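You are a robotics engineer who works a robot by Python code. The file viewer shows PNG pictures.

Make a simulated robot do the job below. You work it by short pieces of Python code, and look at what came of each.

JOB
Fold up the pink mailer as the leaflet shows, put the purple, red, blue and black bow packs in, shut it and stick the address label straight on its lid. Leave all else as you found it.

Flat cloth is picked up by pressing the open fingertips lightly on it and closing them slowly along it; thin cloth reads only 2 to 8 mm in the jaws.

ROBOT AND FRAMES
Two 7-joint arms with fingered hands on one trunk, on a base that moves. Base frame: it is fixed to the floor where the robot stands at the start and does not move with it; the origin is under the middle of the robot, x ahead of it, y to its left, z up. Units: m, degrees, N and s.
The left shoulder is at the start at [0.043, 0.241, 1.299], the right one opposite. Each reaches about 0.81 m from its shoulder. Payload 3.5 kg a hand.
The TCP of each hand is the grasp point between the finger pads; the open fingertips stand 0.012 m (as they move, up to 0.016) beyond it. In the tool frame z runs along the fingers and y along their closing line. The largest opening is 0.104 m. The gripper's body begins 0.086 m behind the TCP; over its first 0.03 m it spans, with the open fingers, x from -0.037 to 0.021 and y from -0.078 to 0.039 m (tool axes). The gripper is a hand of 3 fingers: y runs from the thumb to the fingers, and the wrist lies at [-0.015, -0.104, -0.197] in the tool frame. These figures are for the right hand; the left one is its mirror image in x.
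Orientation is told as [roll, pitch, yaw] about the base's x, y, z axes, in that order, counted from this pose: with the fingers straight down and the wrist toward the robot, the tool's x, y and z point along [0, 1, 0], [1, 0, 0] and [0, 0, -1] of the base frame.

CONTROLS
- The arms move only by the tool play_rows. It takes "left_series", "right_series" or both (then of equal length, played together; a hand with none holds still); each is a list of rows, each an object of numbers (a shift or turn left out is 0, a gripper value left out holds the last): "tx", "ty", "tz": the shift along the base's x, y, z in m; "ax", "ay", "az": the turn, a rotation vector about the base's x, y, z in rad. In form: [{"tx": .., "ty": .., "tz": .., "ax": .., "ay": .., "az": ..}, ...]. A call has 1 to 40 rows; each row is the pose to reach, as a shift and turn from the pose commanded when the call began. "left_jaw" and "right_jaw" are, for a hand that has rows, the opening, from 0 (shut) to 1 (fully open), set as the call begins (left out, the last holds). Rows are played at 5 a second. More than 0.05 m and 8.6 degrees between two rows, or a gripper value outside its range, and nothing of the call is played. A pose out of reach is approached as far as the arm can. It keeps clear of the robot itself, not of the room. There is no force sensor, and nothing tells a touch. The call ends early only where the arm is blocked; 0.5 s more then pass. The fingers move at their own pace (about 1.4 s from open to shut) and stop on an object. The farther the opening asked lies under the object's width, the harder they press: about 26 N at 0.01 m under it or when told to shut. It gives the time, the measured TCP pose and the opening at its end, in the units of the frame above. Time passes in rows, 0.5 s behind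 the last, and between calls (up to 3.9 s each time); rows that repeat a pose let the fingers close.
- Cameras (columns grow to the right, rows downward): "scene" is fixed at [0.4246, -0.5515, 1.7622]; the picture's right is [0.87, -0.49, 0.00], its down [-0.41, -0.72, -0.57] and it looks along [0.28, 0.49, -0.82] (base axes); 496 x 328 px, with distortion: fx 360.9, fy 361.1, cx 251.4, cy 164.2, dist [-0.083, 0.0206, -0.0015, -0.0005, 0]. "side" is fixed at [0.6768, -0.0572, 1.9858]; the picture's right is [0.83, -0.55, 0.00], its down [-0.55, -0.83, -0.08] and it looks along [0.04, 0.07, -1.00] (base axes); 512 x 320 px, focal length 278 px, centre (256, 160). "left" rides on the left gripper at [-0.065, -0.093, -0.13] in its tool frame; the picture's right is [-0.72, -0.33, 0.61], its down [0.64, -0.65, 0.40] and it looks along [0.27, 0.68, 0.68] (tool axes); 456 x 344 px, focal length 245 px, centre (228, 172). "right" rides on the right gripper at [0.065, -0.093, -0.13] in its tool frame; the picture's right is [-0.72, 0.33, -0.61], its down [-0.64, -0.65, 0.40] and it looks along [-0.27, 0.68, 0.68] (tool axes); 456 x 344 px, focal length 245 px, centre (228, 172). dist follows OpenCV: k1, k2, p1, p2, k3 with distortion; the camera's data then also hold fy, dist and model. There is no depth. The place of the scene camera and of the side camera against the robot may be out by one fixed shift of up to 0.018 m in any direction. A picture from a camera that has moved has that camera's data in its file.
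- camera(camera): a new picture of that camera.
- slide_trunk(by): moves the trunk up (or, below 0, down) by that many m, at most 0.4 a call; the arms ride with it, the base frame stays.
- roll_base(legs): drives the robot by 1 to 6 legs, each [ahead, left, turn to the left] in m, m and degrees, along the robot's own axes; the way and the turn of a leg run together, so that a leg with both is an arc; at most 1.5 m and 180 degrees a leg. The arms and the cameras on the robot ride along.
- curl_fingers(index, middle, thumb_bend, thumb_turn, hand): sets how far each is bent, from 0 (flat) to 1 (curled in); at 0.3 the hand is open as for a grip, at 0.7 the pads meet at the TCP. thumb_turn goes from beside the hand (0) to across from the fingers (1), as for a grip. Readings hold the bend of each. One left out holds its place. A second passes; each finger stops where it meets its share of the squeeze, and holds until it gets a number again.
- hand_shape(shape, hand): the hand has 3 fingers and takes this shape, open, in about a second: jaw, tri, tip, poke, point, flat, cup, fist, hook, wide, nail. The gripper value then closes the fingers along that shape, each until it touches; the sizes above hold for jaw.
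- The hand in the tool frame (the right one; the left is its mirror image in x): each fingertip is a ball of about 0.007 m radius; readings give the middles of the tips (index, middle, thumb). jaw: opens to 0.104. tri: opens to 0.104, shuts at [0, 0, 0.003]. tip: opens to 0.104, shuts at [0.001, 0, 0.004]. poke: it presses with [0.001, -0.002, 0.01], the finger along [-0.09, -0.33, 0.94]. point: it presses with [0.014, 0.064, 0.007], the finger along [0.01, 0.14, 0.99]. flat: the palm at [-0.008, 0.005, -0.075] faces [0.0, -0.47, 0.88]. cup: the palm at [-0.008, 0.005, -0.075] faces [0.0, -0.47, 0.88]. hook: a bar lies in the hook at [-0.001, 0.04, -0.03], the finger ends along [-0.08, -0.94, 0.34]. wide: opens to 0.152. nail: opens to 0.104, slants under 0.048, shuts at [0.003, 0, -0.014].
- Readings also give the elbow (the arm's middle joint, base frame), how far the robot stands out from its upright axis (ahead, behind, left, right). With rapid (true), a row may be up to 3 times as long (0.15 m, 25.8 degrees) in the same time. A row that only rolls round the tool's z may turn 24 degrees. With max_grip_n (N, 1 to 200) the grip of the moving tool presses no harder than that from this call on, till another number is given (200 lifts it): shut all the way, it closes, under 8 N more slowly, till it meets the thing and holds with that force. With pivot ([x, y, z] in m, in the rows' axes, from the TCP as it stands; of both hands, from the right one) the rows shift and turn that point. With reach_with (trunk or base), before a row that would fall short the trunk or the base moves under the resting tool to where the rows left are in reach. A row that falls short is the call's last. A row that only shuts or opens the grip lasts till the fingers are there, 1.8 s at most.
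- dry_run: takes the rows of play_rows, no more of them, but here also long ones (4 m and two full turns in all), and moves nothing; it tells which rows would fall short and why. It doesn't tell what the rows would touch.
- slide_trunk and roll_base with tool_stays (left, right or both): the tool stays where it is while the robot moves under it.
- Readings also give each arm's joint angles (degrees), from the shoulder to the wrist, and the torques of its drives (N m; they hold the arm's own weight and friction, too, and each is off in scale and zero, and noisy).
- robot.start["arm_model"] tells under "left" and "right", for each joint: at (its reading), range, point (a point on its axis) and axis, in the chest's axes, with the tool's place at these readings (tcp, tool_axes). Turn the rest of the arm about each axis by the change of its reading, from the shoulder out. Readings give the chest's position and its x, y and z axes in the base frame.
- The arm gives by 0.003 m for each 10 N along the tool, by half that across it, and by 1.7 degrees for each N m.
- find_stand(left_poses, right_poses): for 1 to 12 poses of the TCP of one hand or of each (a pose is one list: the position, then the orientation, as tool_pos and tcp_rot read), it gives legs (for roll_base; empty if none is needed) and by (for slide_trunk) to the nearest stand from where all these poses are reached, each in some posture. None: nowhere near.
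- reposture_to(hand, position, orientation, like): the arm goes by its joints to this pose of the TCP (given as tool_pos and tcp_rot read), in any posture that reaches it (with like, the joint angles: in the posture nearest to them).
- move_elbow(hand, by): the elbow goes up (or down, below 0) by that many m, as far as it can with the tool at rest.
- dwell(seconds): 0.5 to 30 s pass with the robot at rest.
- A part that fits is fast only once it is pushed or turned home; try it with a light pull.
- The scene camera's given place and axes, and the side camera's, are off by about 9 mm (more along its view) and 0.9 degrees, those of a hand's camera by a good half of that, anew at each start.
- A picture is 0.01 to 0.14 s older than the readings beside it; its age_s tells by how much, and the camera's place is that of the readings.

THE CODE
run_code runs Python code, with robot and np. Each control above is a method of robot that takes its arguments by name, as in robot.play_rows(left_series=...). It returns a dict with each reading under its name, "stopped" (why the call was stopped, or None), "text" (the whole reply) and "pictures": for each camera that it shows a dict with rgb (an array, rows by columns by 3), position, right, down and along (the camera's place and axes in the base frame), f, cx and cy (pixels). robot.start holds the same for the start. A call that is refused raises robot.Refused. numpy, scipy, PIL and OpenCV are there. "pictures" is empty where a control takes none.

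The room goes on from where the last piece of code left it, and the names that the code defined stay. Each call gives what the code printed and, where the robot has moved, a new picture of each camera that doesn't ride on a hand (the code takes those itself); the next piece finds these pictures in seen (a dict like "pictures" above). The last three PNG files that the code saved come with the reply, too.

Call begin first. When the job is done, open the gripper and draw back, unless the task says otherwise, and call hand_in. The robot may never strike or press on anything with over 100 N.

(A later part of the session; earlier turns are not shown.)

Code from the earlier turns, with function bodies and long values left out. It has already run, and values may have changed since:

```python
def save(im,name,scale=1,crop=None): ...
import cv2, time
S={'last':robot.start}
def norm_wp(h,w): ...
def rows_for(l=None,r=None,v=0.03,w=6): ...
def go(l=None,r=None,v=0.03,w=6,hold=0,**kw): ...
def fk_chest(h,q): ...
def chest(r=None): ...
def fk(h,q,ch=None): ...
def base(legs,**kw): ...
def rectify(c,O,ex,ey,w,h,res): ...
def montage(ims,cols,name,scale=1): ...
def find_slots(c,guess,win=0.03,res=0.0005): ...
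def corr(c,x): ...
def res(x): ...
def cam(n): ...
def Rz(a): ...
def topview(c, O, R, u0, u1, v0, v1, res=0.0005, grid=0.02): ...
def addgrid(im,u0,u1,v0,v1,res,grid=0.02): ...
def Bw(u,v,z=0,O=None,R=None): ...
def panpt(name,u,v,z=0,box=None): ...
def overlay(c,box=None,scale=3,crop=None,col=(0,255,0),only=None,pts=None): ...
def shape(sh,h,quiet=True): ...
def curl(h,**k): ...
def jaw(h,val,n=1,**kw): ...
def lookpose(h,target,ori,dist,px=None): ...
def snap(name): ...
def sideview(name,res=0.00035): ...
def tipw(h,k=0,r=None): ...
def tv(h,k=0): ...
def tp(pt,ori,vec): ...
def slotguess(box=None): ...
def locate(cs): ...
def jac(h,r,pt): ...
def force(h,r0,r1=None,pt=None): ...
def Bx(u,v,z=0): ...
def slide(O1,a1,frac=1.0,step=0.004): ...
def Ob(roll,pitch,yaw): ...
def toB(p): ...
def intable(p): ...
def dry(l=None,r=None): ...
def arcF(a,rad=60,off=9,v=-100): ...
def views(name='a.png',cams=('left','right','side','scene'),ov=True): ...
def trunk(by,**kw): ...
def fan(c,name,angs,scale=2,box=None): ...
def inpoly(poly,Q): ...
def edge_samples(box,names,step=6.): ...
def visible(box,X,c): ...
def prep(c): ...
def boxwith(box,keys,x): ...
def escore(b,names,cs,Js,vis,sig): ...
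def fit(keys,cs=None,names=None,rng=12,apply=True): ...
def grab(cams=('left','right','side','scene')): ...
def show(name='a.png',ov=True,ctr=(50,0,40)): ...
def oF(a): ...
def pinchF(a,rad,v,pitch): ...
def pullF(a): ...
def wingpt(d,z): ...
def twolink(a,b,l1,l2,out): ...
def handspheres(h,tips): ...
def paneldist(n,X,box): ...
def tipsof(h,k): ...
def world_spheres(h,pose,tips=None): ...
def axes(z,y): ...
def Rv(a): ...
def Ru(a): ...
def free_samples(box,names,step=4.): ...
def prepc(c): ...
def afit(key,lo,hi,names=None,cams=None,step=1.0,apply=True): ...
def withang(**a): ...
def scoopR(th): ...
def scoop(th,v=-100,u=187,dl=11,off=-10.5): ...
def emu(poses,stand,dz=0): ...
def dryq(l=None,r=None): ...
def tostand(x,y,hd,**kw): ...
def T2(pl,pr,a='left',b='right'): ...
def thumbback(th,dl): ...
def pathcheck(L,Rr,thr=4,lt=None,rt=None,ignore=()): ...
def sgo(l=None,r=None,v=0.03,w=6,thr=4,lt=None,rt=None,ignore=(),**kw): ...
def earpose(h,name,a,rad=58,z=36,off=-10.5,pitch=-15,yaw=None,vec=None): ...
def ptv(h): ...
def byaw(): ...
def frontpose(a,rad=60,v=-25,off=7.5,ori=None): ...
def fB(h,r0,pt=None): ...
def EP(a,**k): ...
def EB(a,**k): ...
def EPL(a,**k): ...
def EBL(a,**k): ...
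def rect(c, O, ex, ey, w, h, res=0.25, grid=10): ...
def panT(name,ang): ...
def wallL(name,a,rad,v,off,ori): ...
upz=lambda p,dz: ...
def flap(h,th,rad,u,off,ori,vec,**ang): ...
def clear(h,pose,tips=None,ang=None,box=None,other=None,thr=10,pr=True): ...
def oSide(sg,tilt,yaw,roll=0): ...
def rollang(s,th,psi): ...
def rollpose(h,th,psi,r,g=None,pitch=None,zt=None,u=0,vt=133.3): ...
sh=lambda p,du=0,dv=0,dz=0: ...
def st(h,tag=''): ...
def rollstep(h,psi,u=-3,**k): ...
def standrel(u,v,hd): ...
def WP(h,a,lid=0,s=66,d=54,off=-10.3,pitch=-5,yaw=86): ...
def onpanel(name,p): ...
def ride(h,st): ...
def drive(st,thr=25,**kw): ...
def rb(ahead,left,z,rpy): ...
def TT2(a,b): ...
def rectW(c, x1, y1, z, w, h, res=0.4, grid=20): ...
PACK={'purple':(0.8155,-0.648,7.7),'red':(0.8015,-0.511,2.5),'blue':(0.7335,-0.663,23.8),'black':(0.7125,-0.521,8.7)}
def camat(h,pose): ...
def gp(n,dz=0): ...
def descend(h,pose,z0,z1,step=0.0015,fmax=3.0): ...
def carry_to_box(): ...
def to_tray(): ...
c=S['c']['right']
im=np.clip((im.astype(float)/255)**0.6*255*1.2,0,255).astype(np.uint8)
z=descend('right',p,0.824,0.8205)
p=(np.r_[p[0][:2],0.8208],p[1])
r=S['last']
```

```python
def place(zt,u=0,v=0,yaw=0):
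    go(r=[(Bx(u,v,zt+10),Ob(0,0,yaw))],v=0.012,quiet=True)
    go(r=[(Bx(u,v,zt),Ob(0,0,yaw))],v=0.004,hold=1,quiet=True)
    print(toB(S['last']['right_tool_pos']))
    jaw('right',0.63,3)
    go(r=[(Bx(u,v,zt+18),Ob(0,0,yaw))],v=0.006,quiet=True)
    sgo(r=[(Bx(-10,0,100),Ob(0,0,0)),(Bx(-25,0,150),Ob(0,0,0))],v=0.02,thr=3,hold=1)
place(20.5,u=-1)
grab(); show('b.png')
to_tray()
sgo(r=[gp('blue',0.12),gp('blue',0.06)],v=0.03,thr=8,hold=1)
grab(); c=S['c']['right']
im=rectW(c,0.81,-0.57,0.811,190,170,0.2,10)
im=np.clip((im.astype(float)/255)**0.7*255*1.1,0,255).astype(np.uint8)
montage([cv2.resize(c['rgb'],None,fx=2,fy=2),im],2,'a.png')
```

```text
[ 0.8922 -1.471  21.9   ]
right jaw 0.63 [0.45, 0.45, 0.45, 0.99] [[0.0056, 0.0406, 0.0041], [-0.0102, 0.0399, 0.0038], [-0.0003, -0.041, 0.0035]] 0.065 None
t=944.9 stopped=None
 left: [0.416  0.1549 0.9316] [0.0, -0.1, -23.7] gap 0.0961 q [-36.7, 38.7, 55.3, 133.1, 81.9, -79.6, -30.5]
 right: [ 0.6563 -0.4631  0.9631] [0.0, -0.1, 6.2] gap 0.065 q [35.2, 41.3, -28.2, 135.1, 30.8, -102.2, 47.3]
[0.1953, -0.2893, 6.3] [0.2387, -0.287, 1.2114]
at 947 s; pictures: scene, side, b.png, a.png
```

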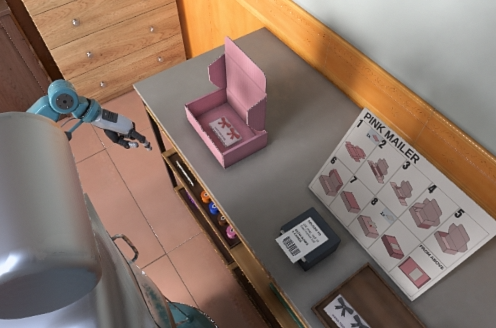

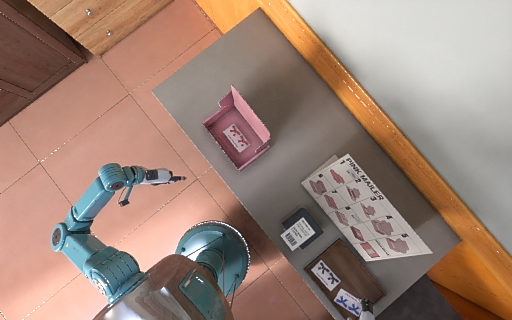

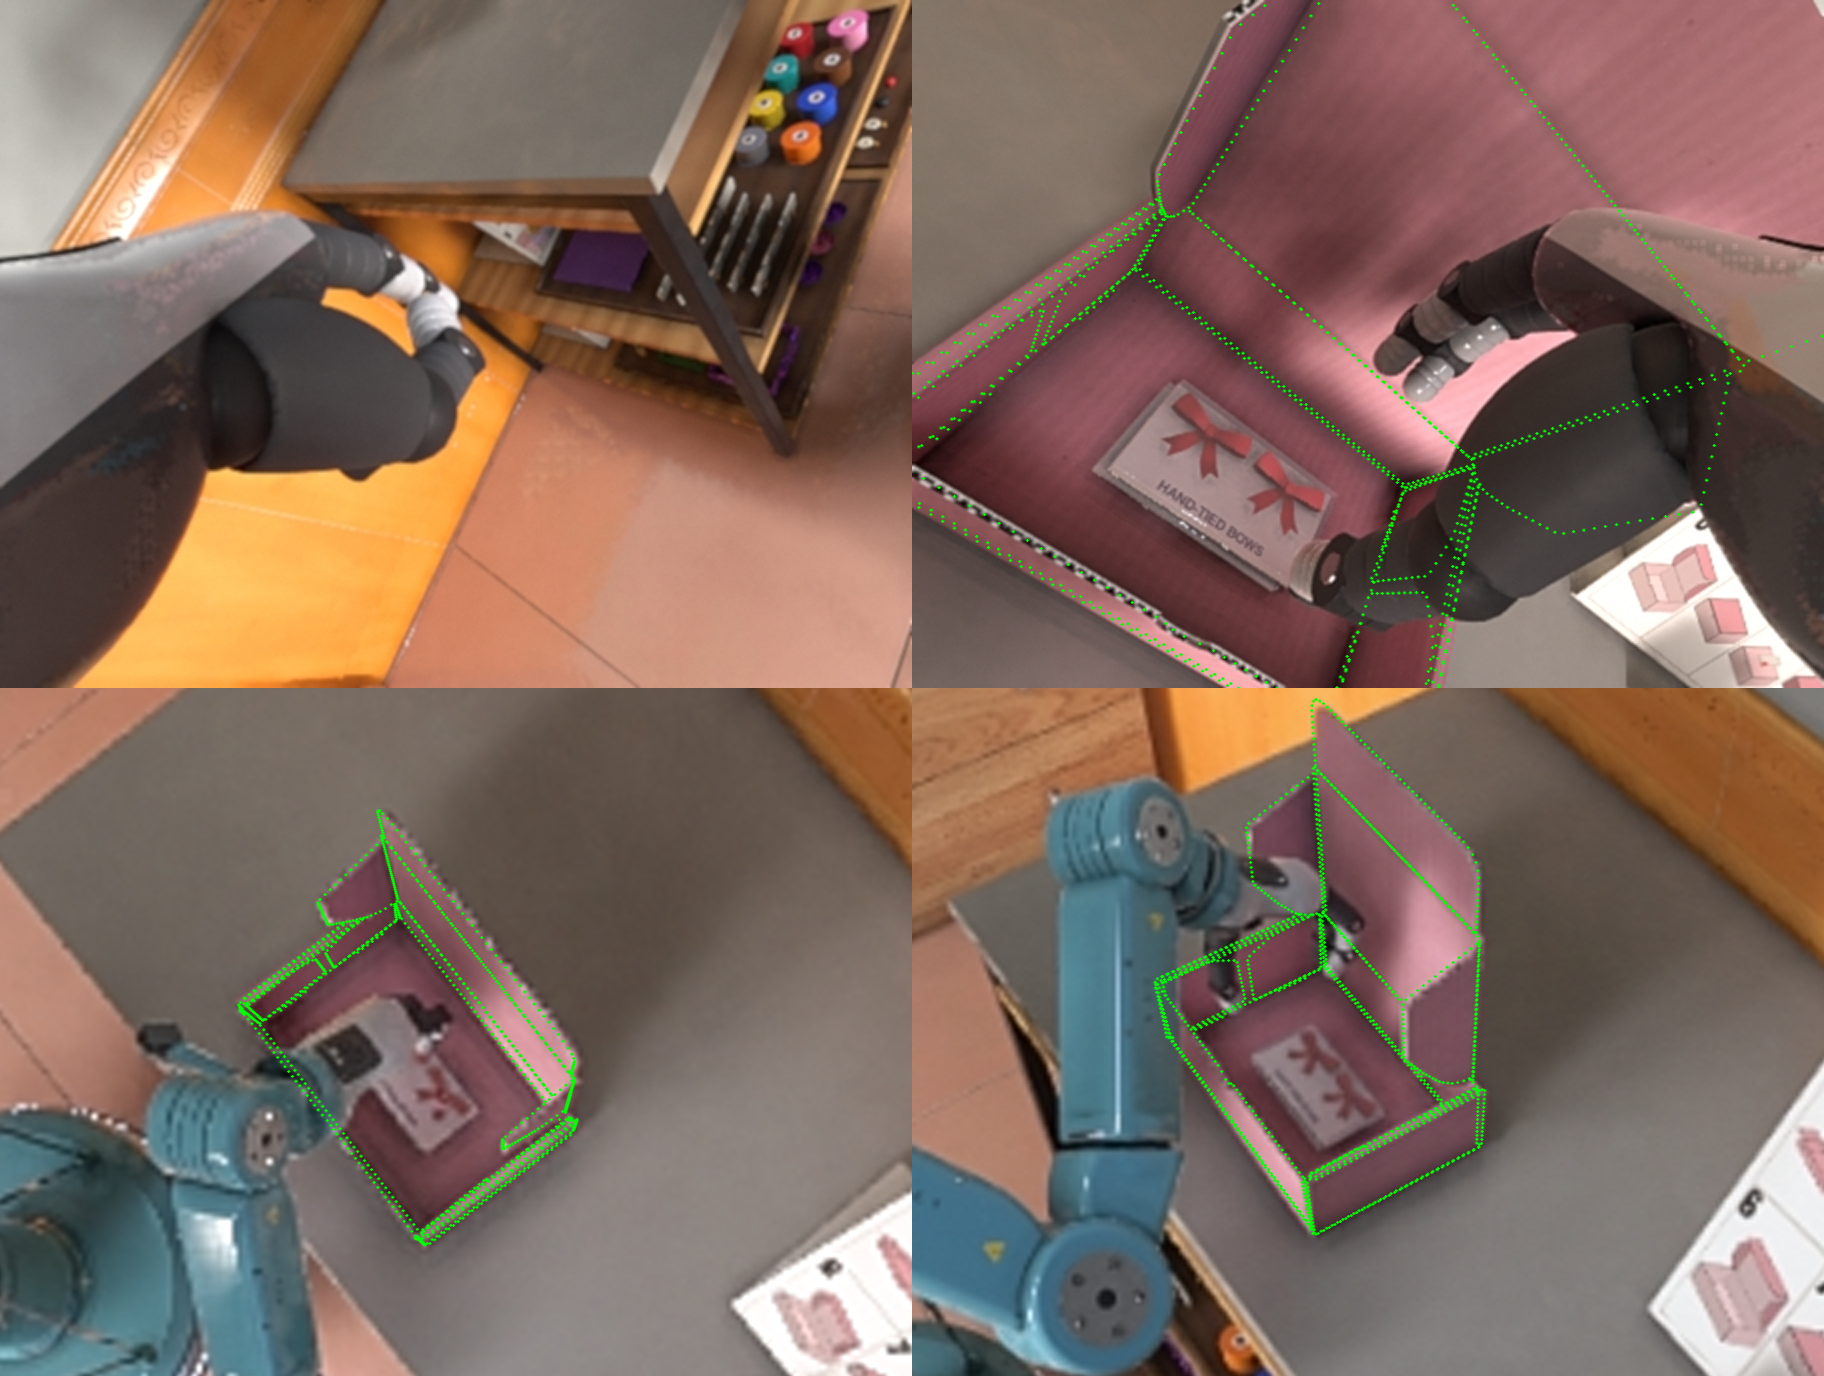

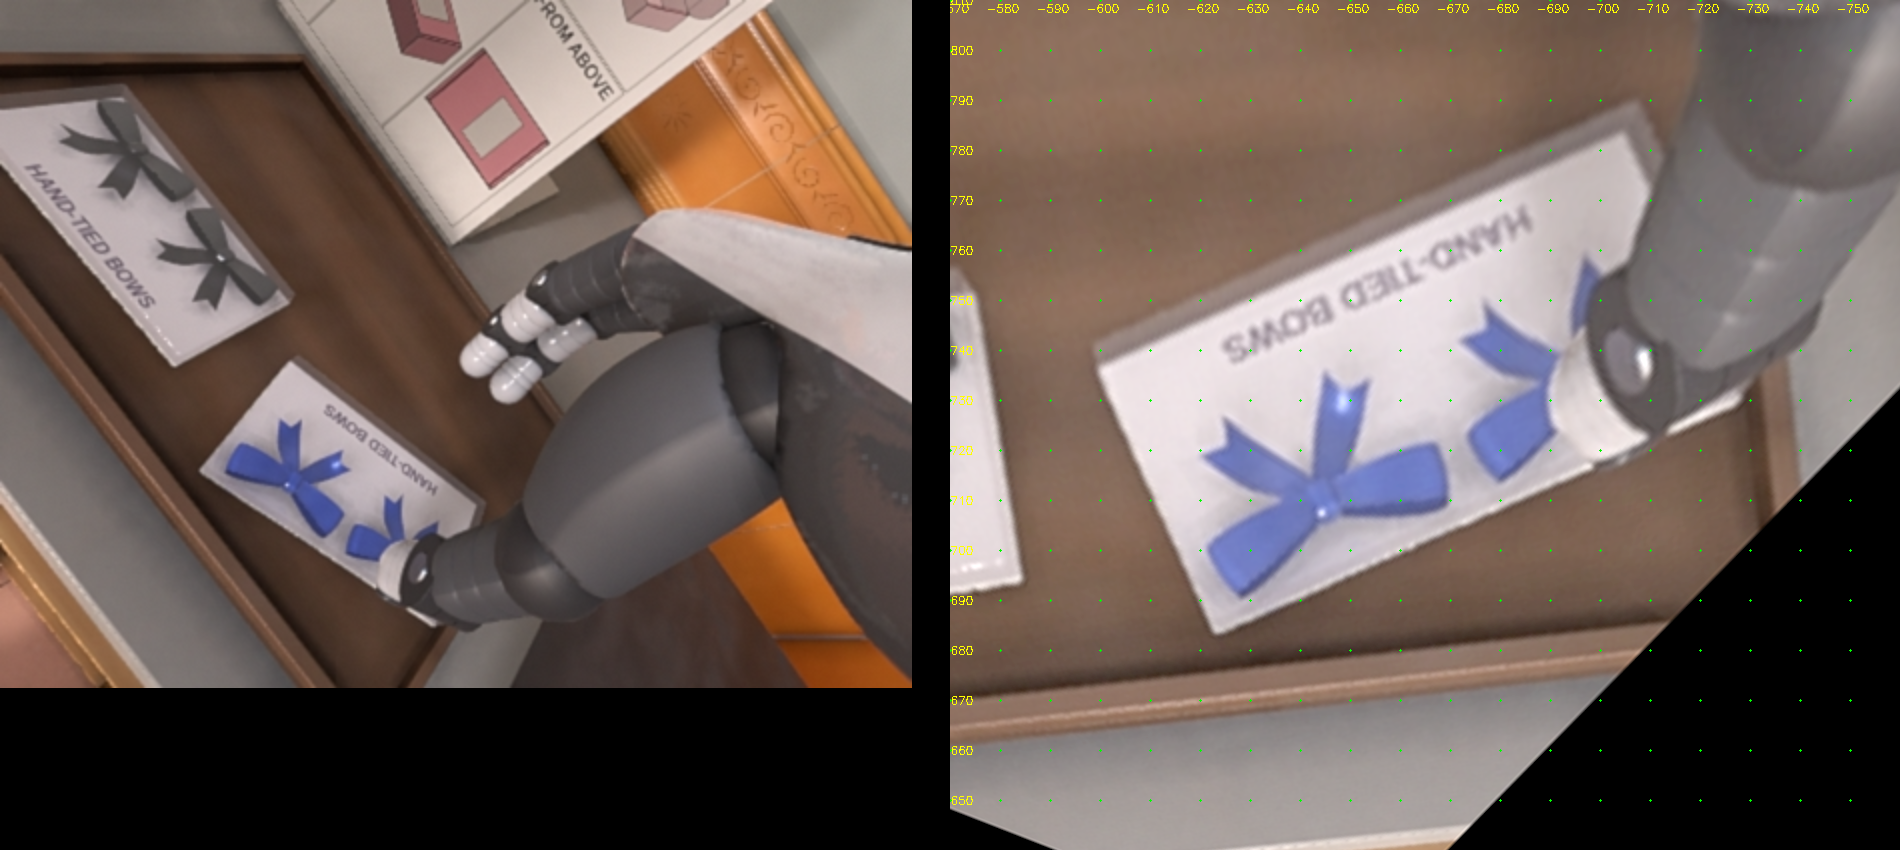

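```python
PACK['blue']=(0.7338,-0.6635,24.2)
def pick(n):
    p=gp(n)
    go(r=[gp(n,0.02)],v=0.015,quiet=True)
    z=descend('right',p,0.824,0.8215)
    if z>0.8215: print('early contact',z);return False
    p=(np.r_[p[0][:2],0.8205],p[1])
    go(r=[p],rj=0.0,max_grip_n=12,hold=5,quiet=True)
    r=S['last'];print(r['right_finger_gap'],r['right_fingertips'],r['right_tool_pos'])
    go(r=[(p[0]+[0,0,0.02],p[1]),(p[0]+[0,0,0.06],p[1])],v=0.008,hold=1,quiet=True)
    r=S['last'];print(r['right_finger_gap'],r['right_fingertips'],r['right_tool_pos'])
    return 0.047<r['right_finger_gap']<0.056
ok=pick('blue');print(ok)
grab(); montage([cv2.resize(S['c']['right']['rgb'],None,fx=2,fy=2)],1,'a.png')
```

```text
start [0.7338, -0.6639, 0.8237]
0.8225 [0.7328, -0.6638, 0.8226] [-0.1 -0.3  0.3]
0.821 [0.7332, -0.6636, 0.8221] [-0.2 -0.2  0.3]
0.0516 [[0.005, 0.0318, 0.0036], [-0.0106, 0.032, 0.0037], [0.0001, -0.0351, 0.0028]] [0.7338, -0.6636, 0.8208]
0.0513 [[0.005, 0.0318, 0.0036], [-0.0106, 0.032, 0.0037], [0.0001, -0.0351, 0.0028]] [0.7331, -0.6633, 0.8816]
True
at 954 s; pictures: scene, side, a.png
```

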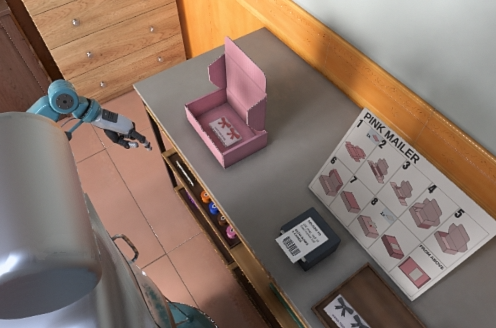

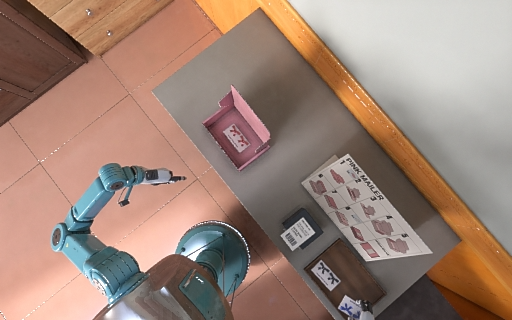

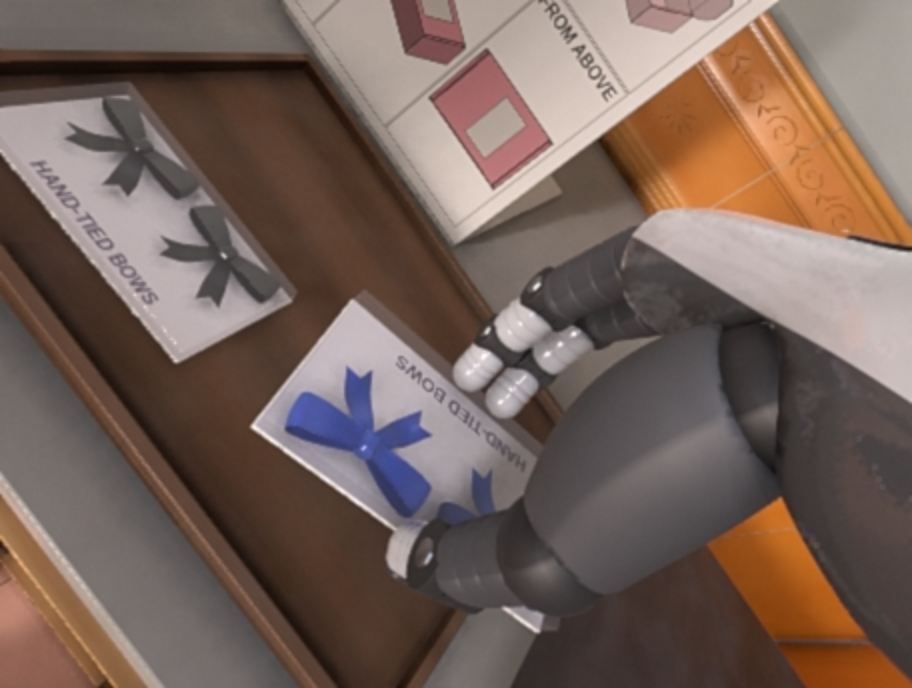

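```python
carry_to_box()
sgo(r=[(Bx(-25,0,150),Ob(0,0,0)),(Bx(-10,0,110),Ob(0,0,0)),(Bx(0,0,50),Ob(0,0,0))],v=0.02,thr=5,hold=1)
grab(); show()
print(S['last']['right_finger_gap'],S['last']['right_fingertips'],toB(S['last']['right_tool_pos']))
```

```text
t=961.1 stopped=None
 left: [0.4333 0.7389 0.9315] [0.0, -0.2, -25.4] gap 0.0961 q [-36.7, 38.7, 55.3, 133.1, 81.9, -79.6, -30.5]
 right: [0.6564 0.1169 0.9652] [-0.1, -0.2, 4.6] gap 0.0511 q [37.0, 42.2, -30.2, 135.0, 31.5, -101.9, 48.7]
[0.1972, 0.2996, 4.9] [0.2432, 0.3026, 1.2106]
0.0511 [[0.005, 0.0318, 0.0036], [-0.0106, 0.032, 0.0037], [-0.0006, -0.0341, 0.0031]]
0.0511 [[0.005, 0.0318, 0.0036], [-0.0106, 0.032, 0.0037], [-0.0007, -0.0345, 0.0026]] [ 1.0174  1.528  49.1   ]
at 964 s; pictures: scene, side, a.png
```

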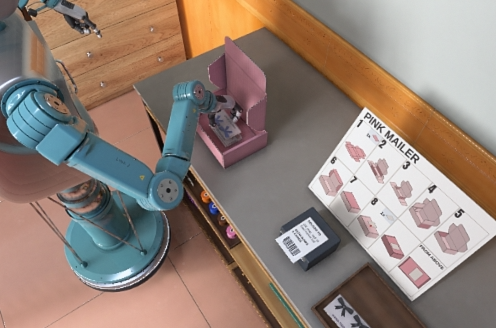

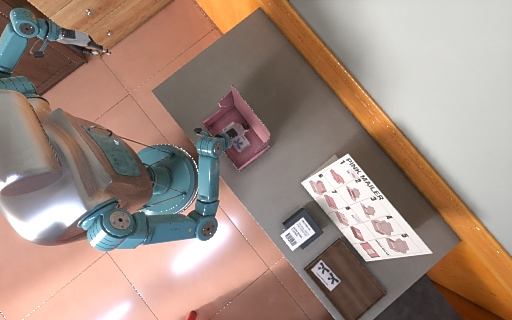

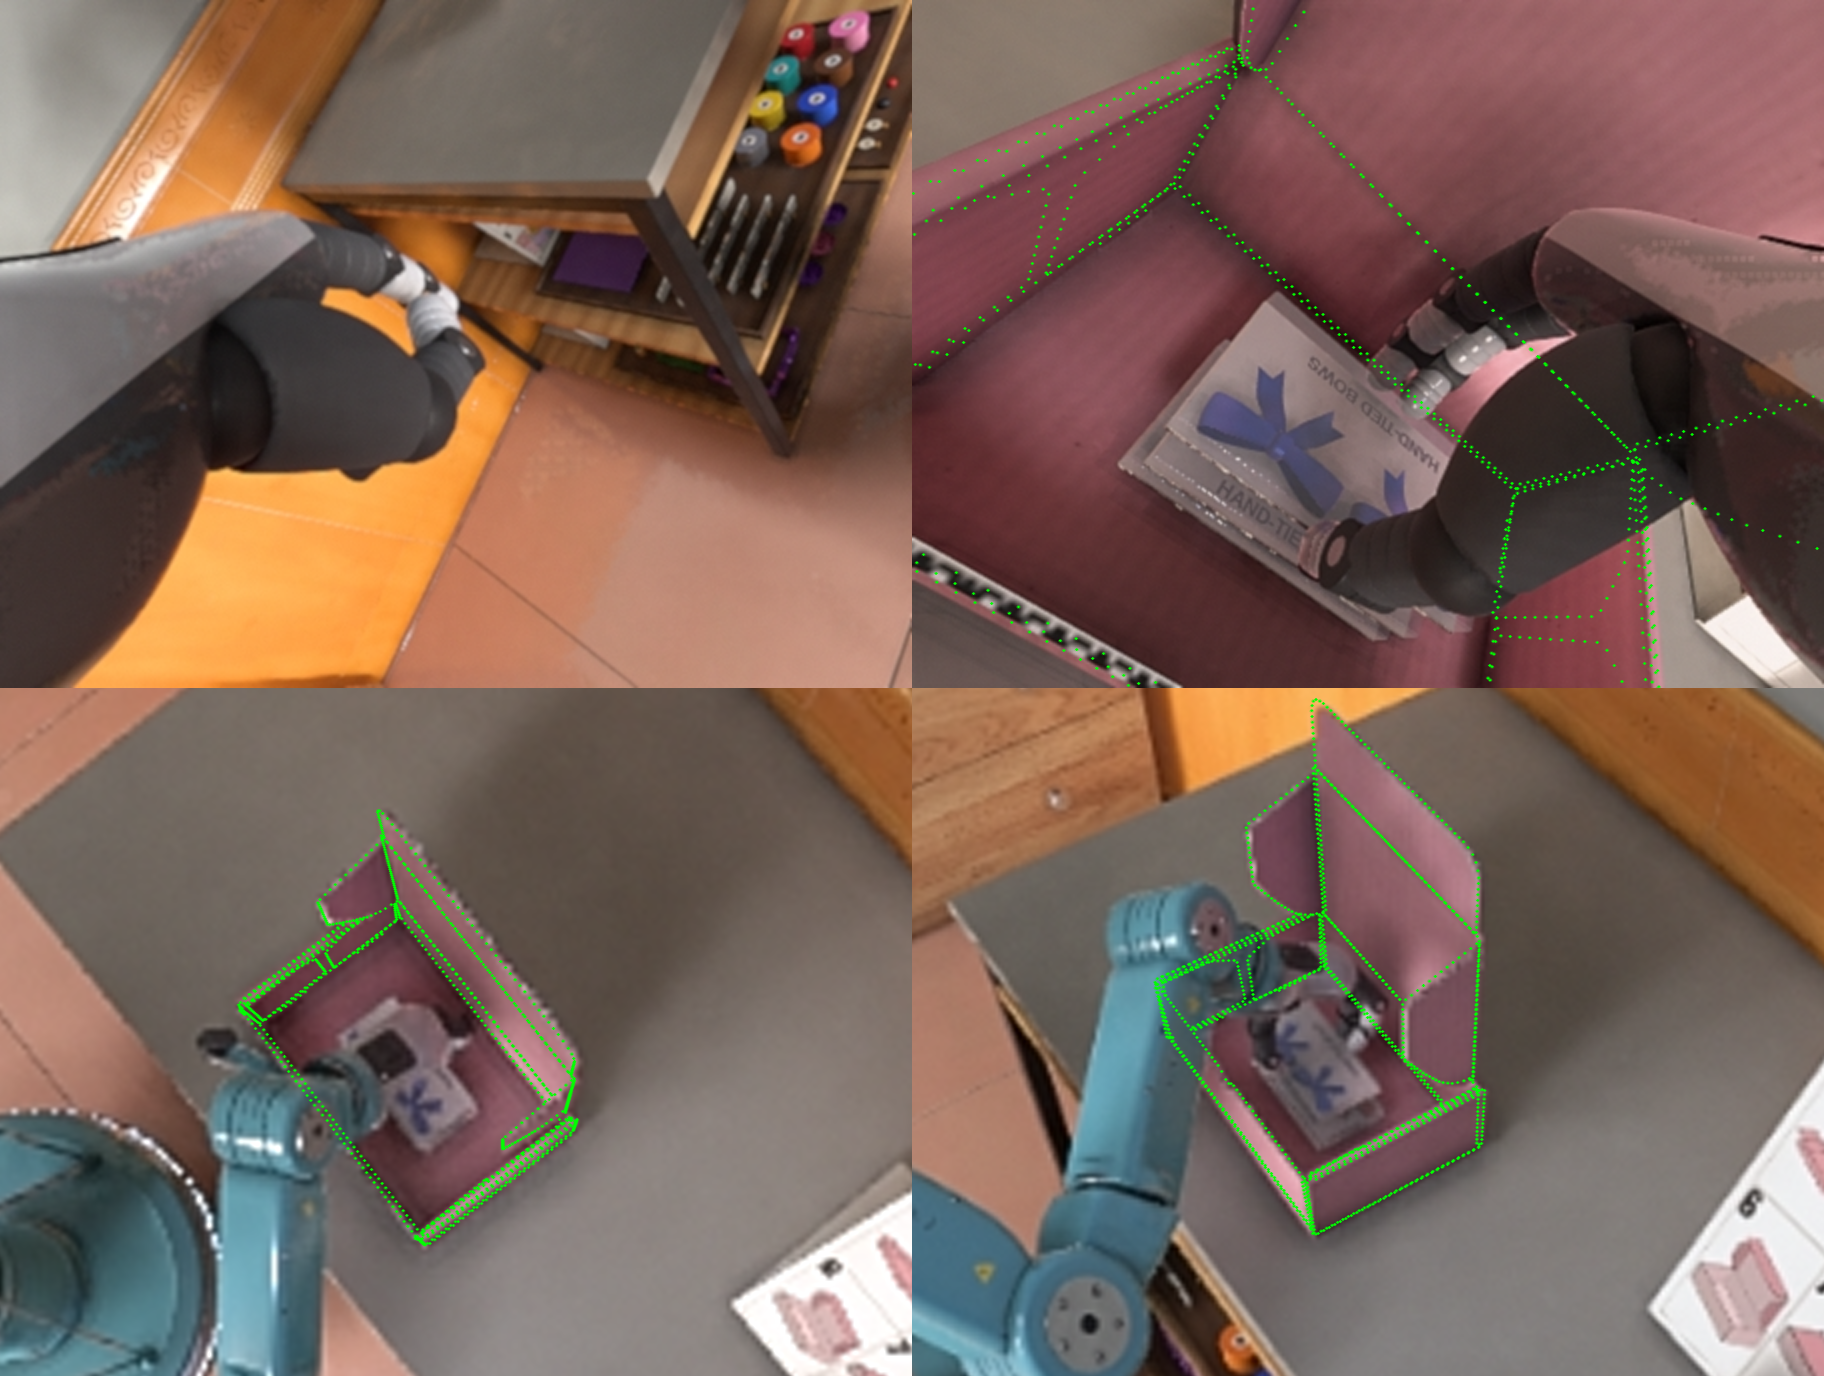

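```python
place(29.5,u=-1)
grab(); show('b.png')
to_tray()
sgo(r=[gp('black',0.12),gp('black',0.06)],v=0.03,thr=8,hold=1)
grab(); c=S['c']['right']
im=rectW(c,0.78,-0.43,0.811,180,150,0.2,10)
im=np.clip((im.astype(float)/255)**0.7*255*1.1,0,255).astype(np.uint8)
montage([cv2.resize(c['rgb'],None,fx=2,fy=2),im],2,'a.png');print(c['position'])
```

```text
[-1.1539  1.9921 31.5   ]
right jaw 0.63 [0.45, 0.45, 0.45, 0.99] [[0.0064, 0.0404, 0.004], [-0.0113, 0.0392, 0.0039], [0.0003, -0.0417, 0.0028]] 0.0644 None
t=973.7 stopped=None
 left: [0.4158 0.1516 0.931 ] [0.0, -0.1, -24.7] gap 0.0961 q [-36.7, 38.7, 55.2, 133.1, 81.9, -79.6, -30.5]
 right: [ 0.6453 -0.464   0.9653] [-0.1, -0.1, 6.1] gap 0.0644 q [36.1, 41.5, -29.5, 135.4, 31.2, -102.2, 47.9]
[0.1873, -0.2847, 5.3] [0.232, -0.2871, 1.2108]
[ 0.6133 -0.4687  1.0011]
at 976 s; pictures: scene, side, b.png, a.png
```

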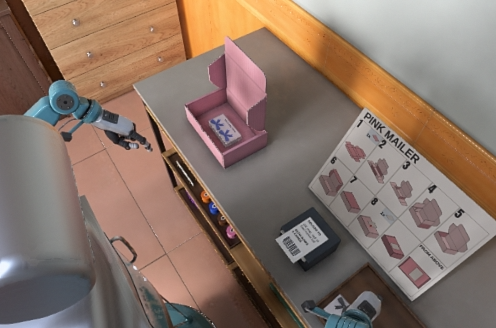

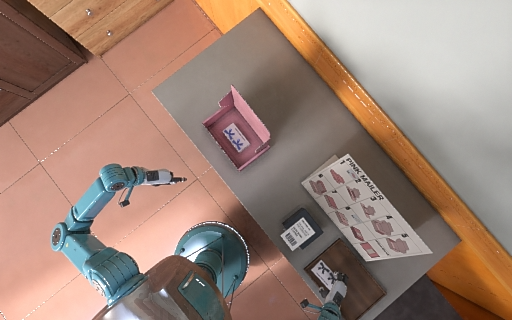

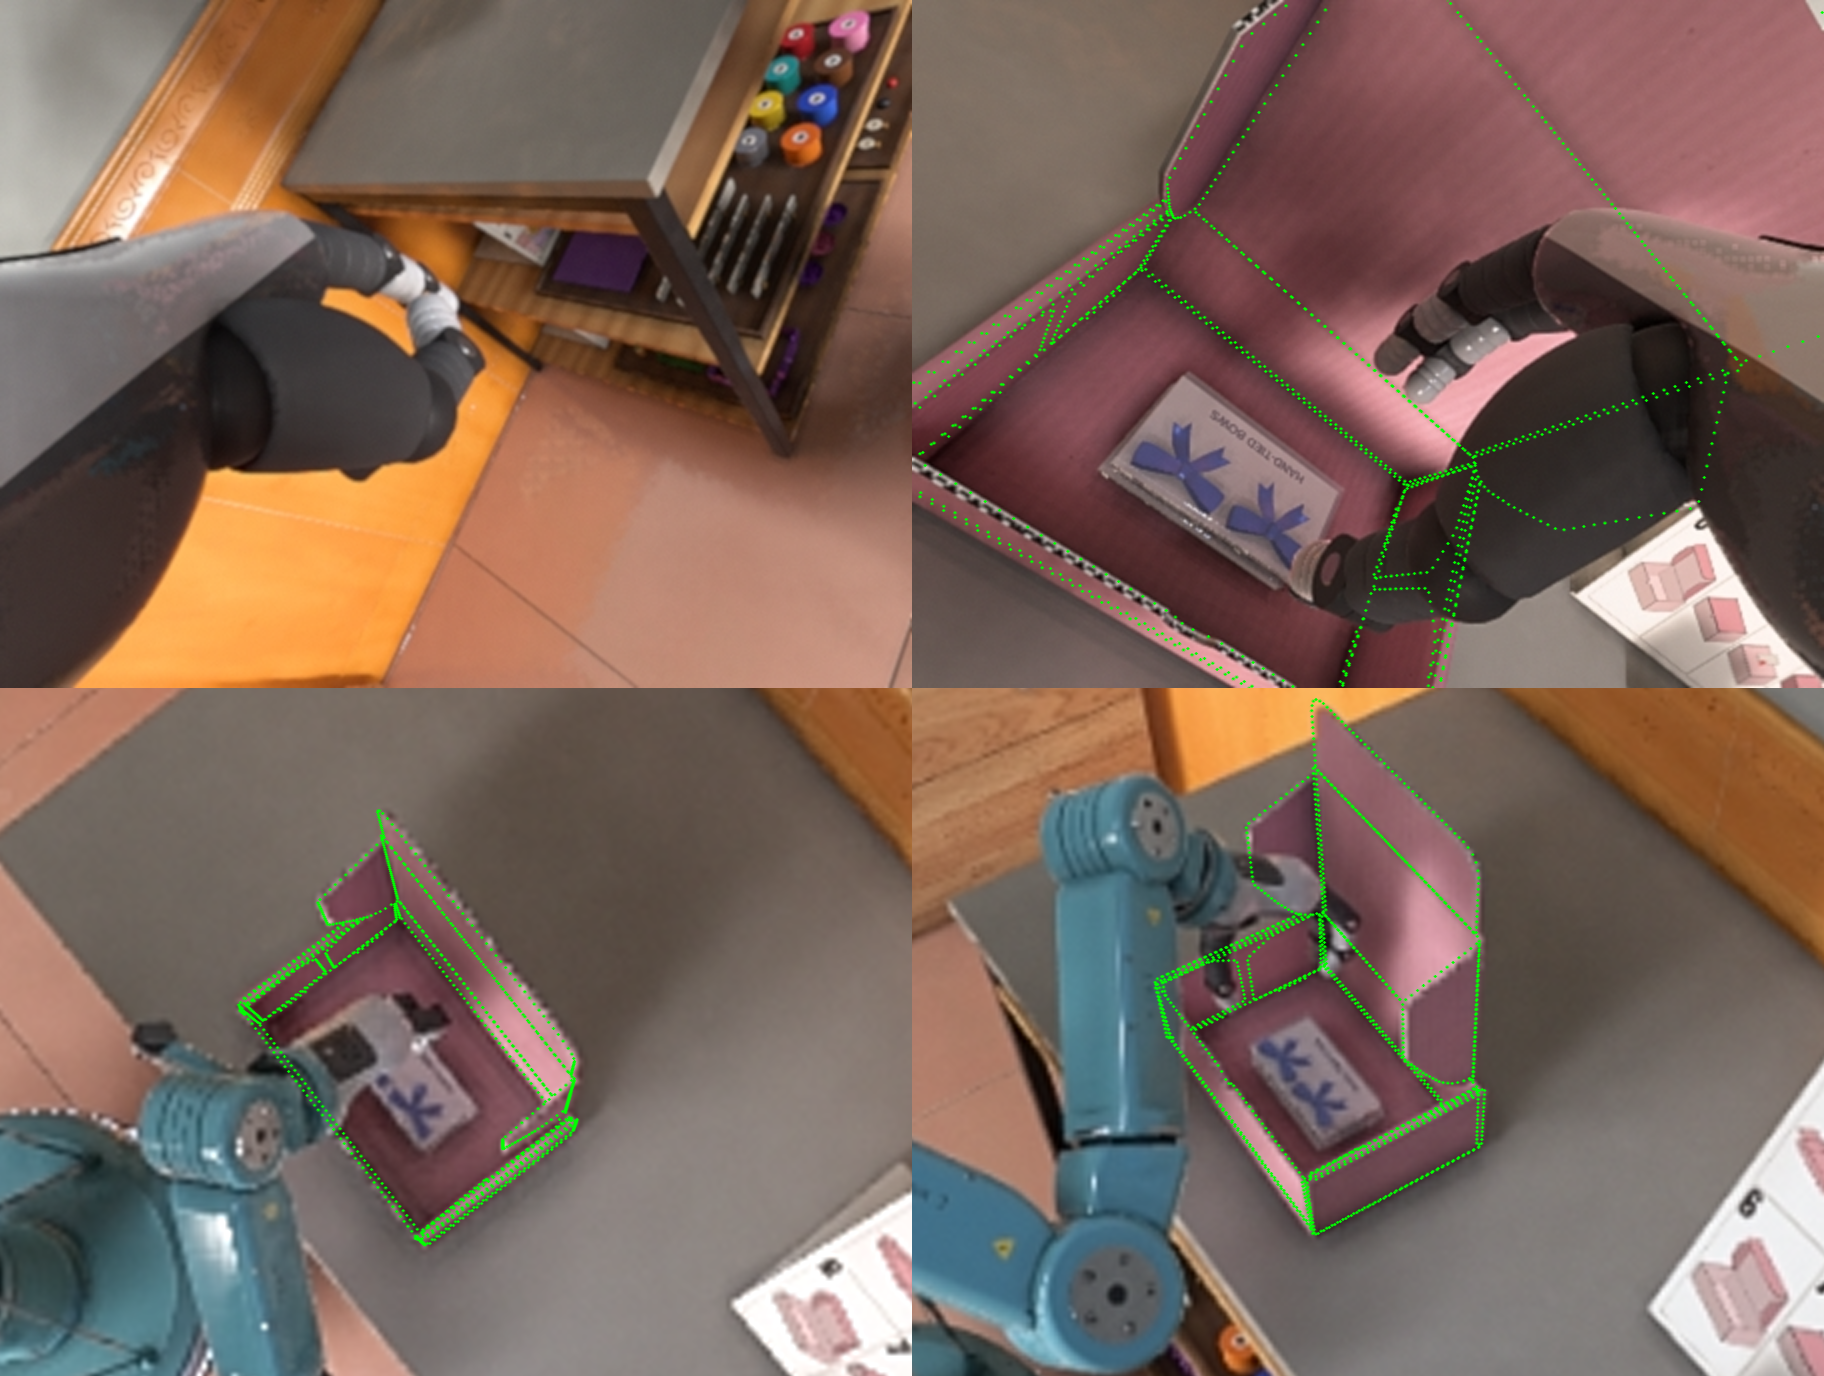

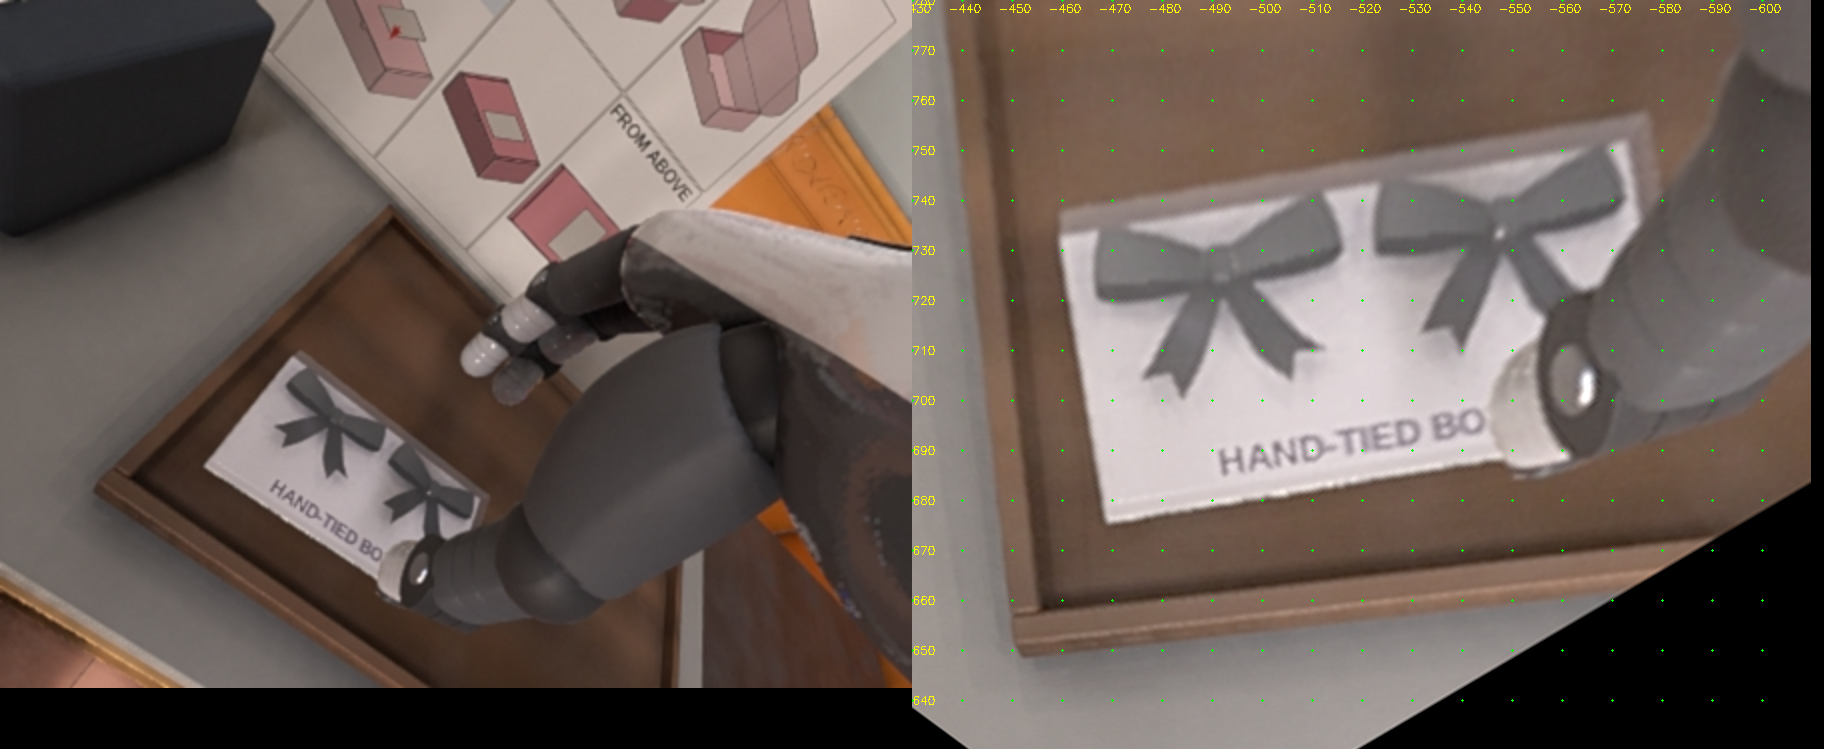

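```python
PACK['black']=(0.7155,-0.521,9.2)
ok=pick('black');print(ok)
grab(); montage([cv2.resize(S['c']['right']['rgb'],None,fx=2,fy=2)],1,'a.png')
```

```text
start [0.7151, -0.5212, 0.8233]
0.8225 [0.715, -0.5224, 0.8211] [-0.4 -0.3  0. ]
0.821 [0.7146, -0.5213, 0.8207] [-0.7 -0.3  0.6]
0.0518 [[0.0064, 0.033, 0.0037], [-0.0113, 0.0327, 0.0036], [-0.0004, -0.0337, 0.0028]] [0.716, -0.5215, 0.8195]
0.0517 [[0.0064, 0.033, 0.0037], [-0.0113, 0.0327, 0.0036], [-0.0004, -0.0337, 0.0028]] [0.7147, -0.5216, 0.8805]
True
at 983 s; pictures: scene, side, a.png
```

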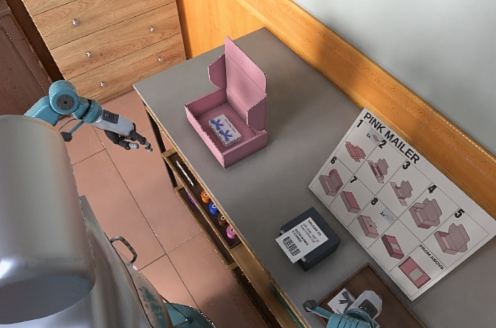

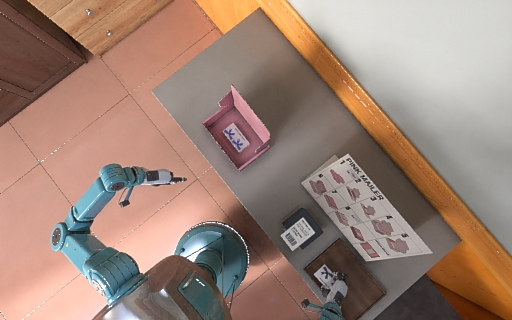

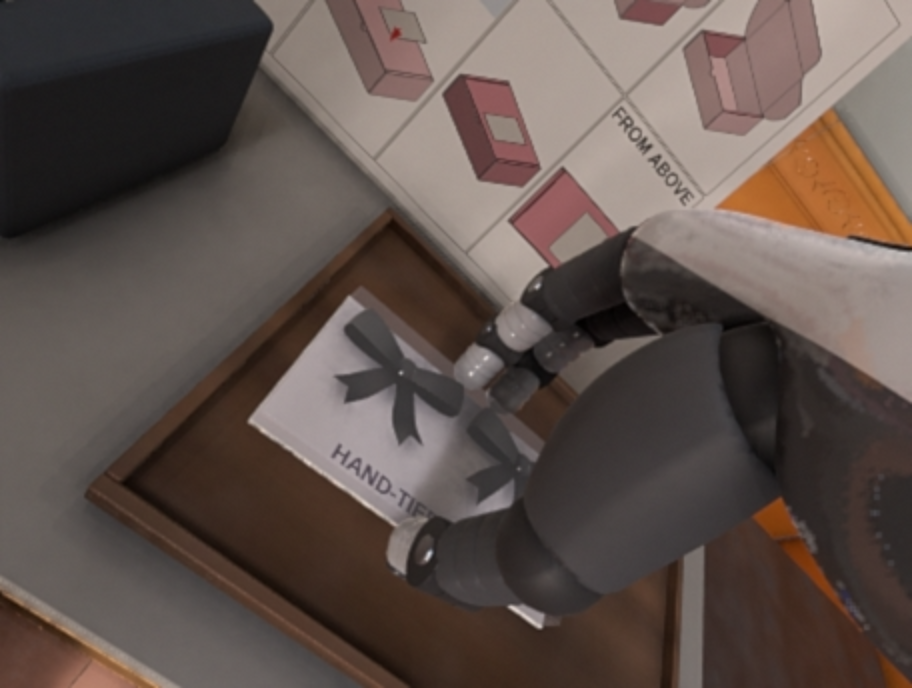

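```python
carry_to_box()
assert 0.047<S['last']['right_finger_gap']<0.056
sgo(r=[(Bx(-25,0,150),Ob(0,0,0)),(Bx(-10,0,110),Ob(0,0,0)),(Bx(0,0,60),Ob(0,0,0))],v=0.02,thr=5,hold=1)
grab(); show('b.png')
print(S['last']['right_finger_gap'],S['last']['right_fingertips'],toB(S['last']['right_tool_pos']))
assert 0.047<S['last']['right_finger_gap']<0.056
place(37.5,u=-1.5)
grab(); show('a.png')
```

```text
t=988.9 stopped=None
 left: [0.4355 0.7313 0.9327] [0.0, -0.2, -25.6] gap 0.0961 q [-36.7, 38.7, 55.2, 133.1, 81.9, -79.6, -30.5]
 right: [0.654  0.1109 0.9652] [0.0, 0.0, 4.7] gap 0.0517 q [36.0, 40.8, -29.2, 135.3, 30.7, -102.9, 48.0]
[0.2014, 0.2958, 4.7] [0.2444, 0.2966, 1.2112]
0.0517 [[0.0064, 0.033, 0.0037], [-0.0113, 0.0327, 0.0036], [-0.0004, -0.0337, 0.0028]]
0.0517 [[0.0064, 0.033, 0.0037], [-0.0113, 0.0327, 0.0036], [-0.0004, -0.0337, 0.0028]] [ 1.1419  0.5158 59.6   ]
[-1.513   1.2169 40.4   ]
right jaw 0.63 [0.45, 0.45, 0.45, 0.99] [[0.0064, 0.0399, 0.0037], [-0.0107, 0.0399, 0.0044], [0.0005, -0.0413, 0.0032]] 0.0658 None
at 997 s; pictures: scene, side, b.png, a.png
```

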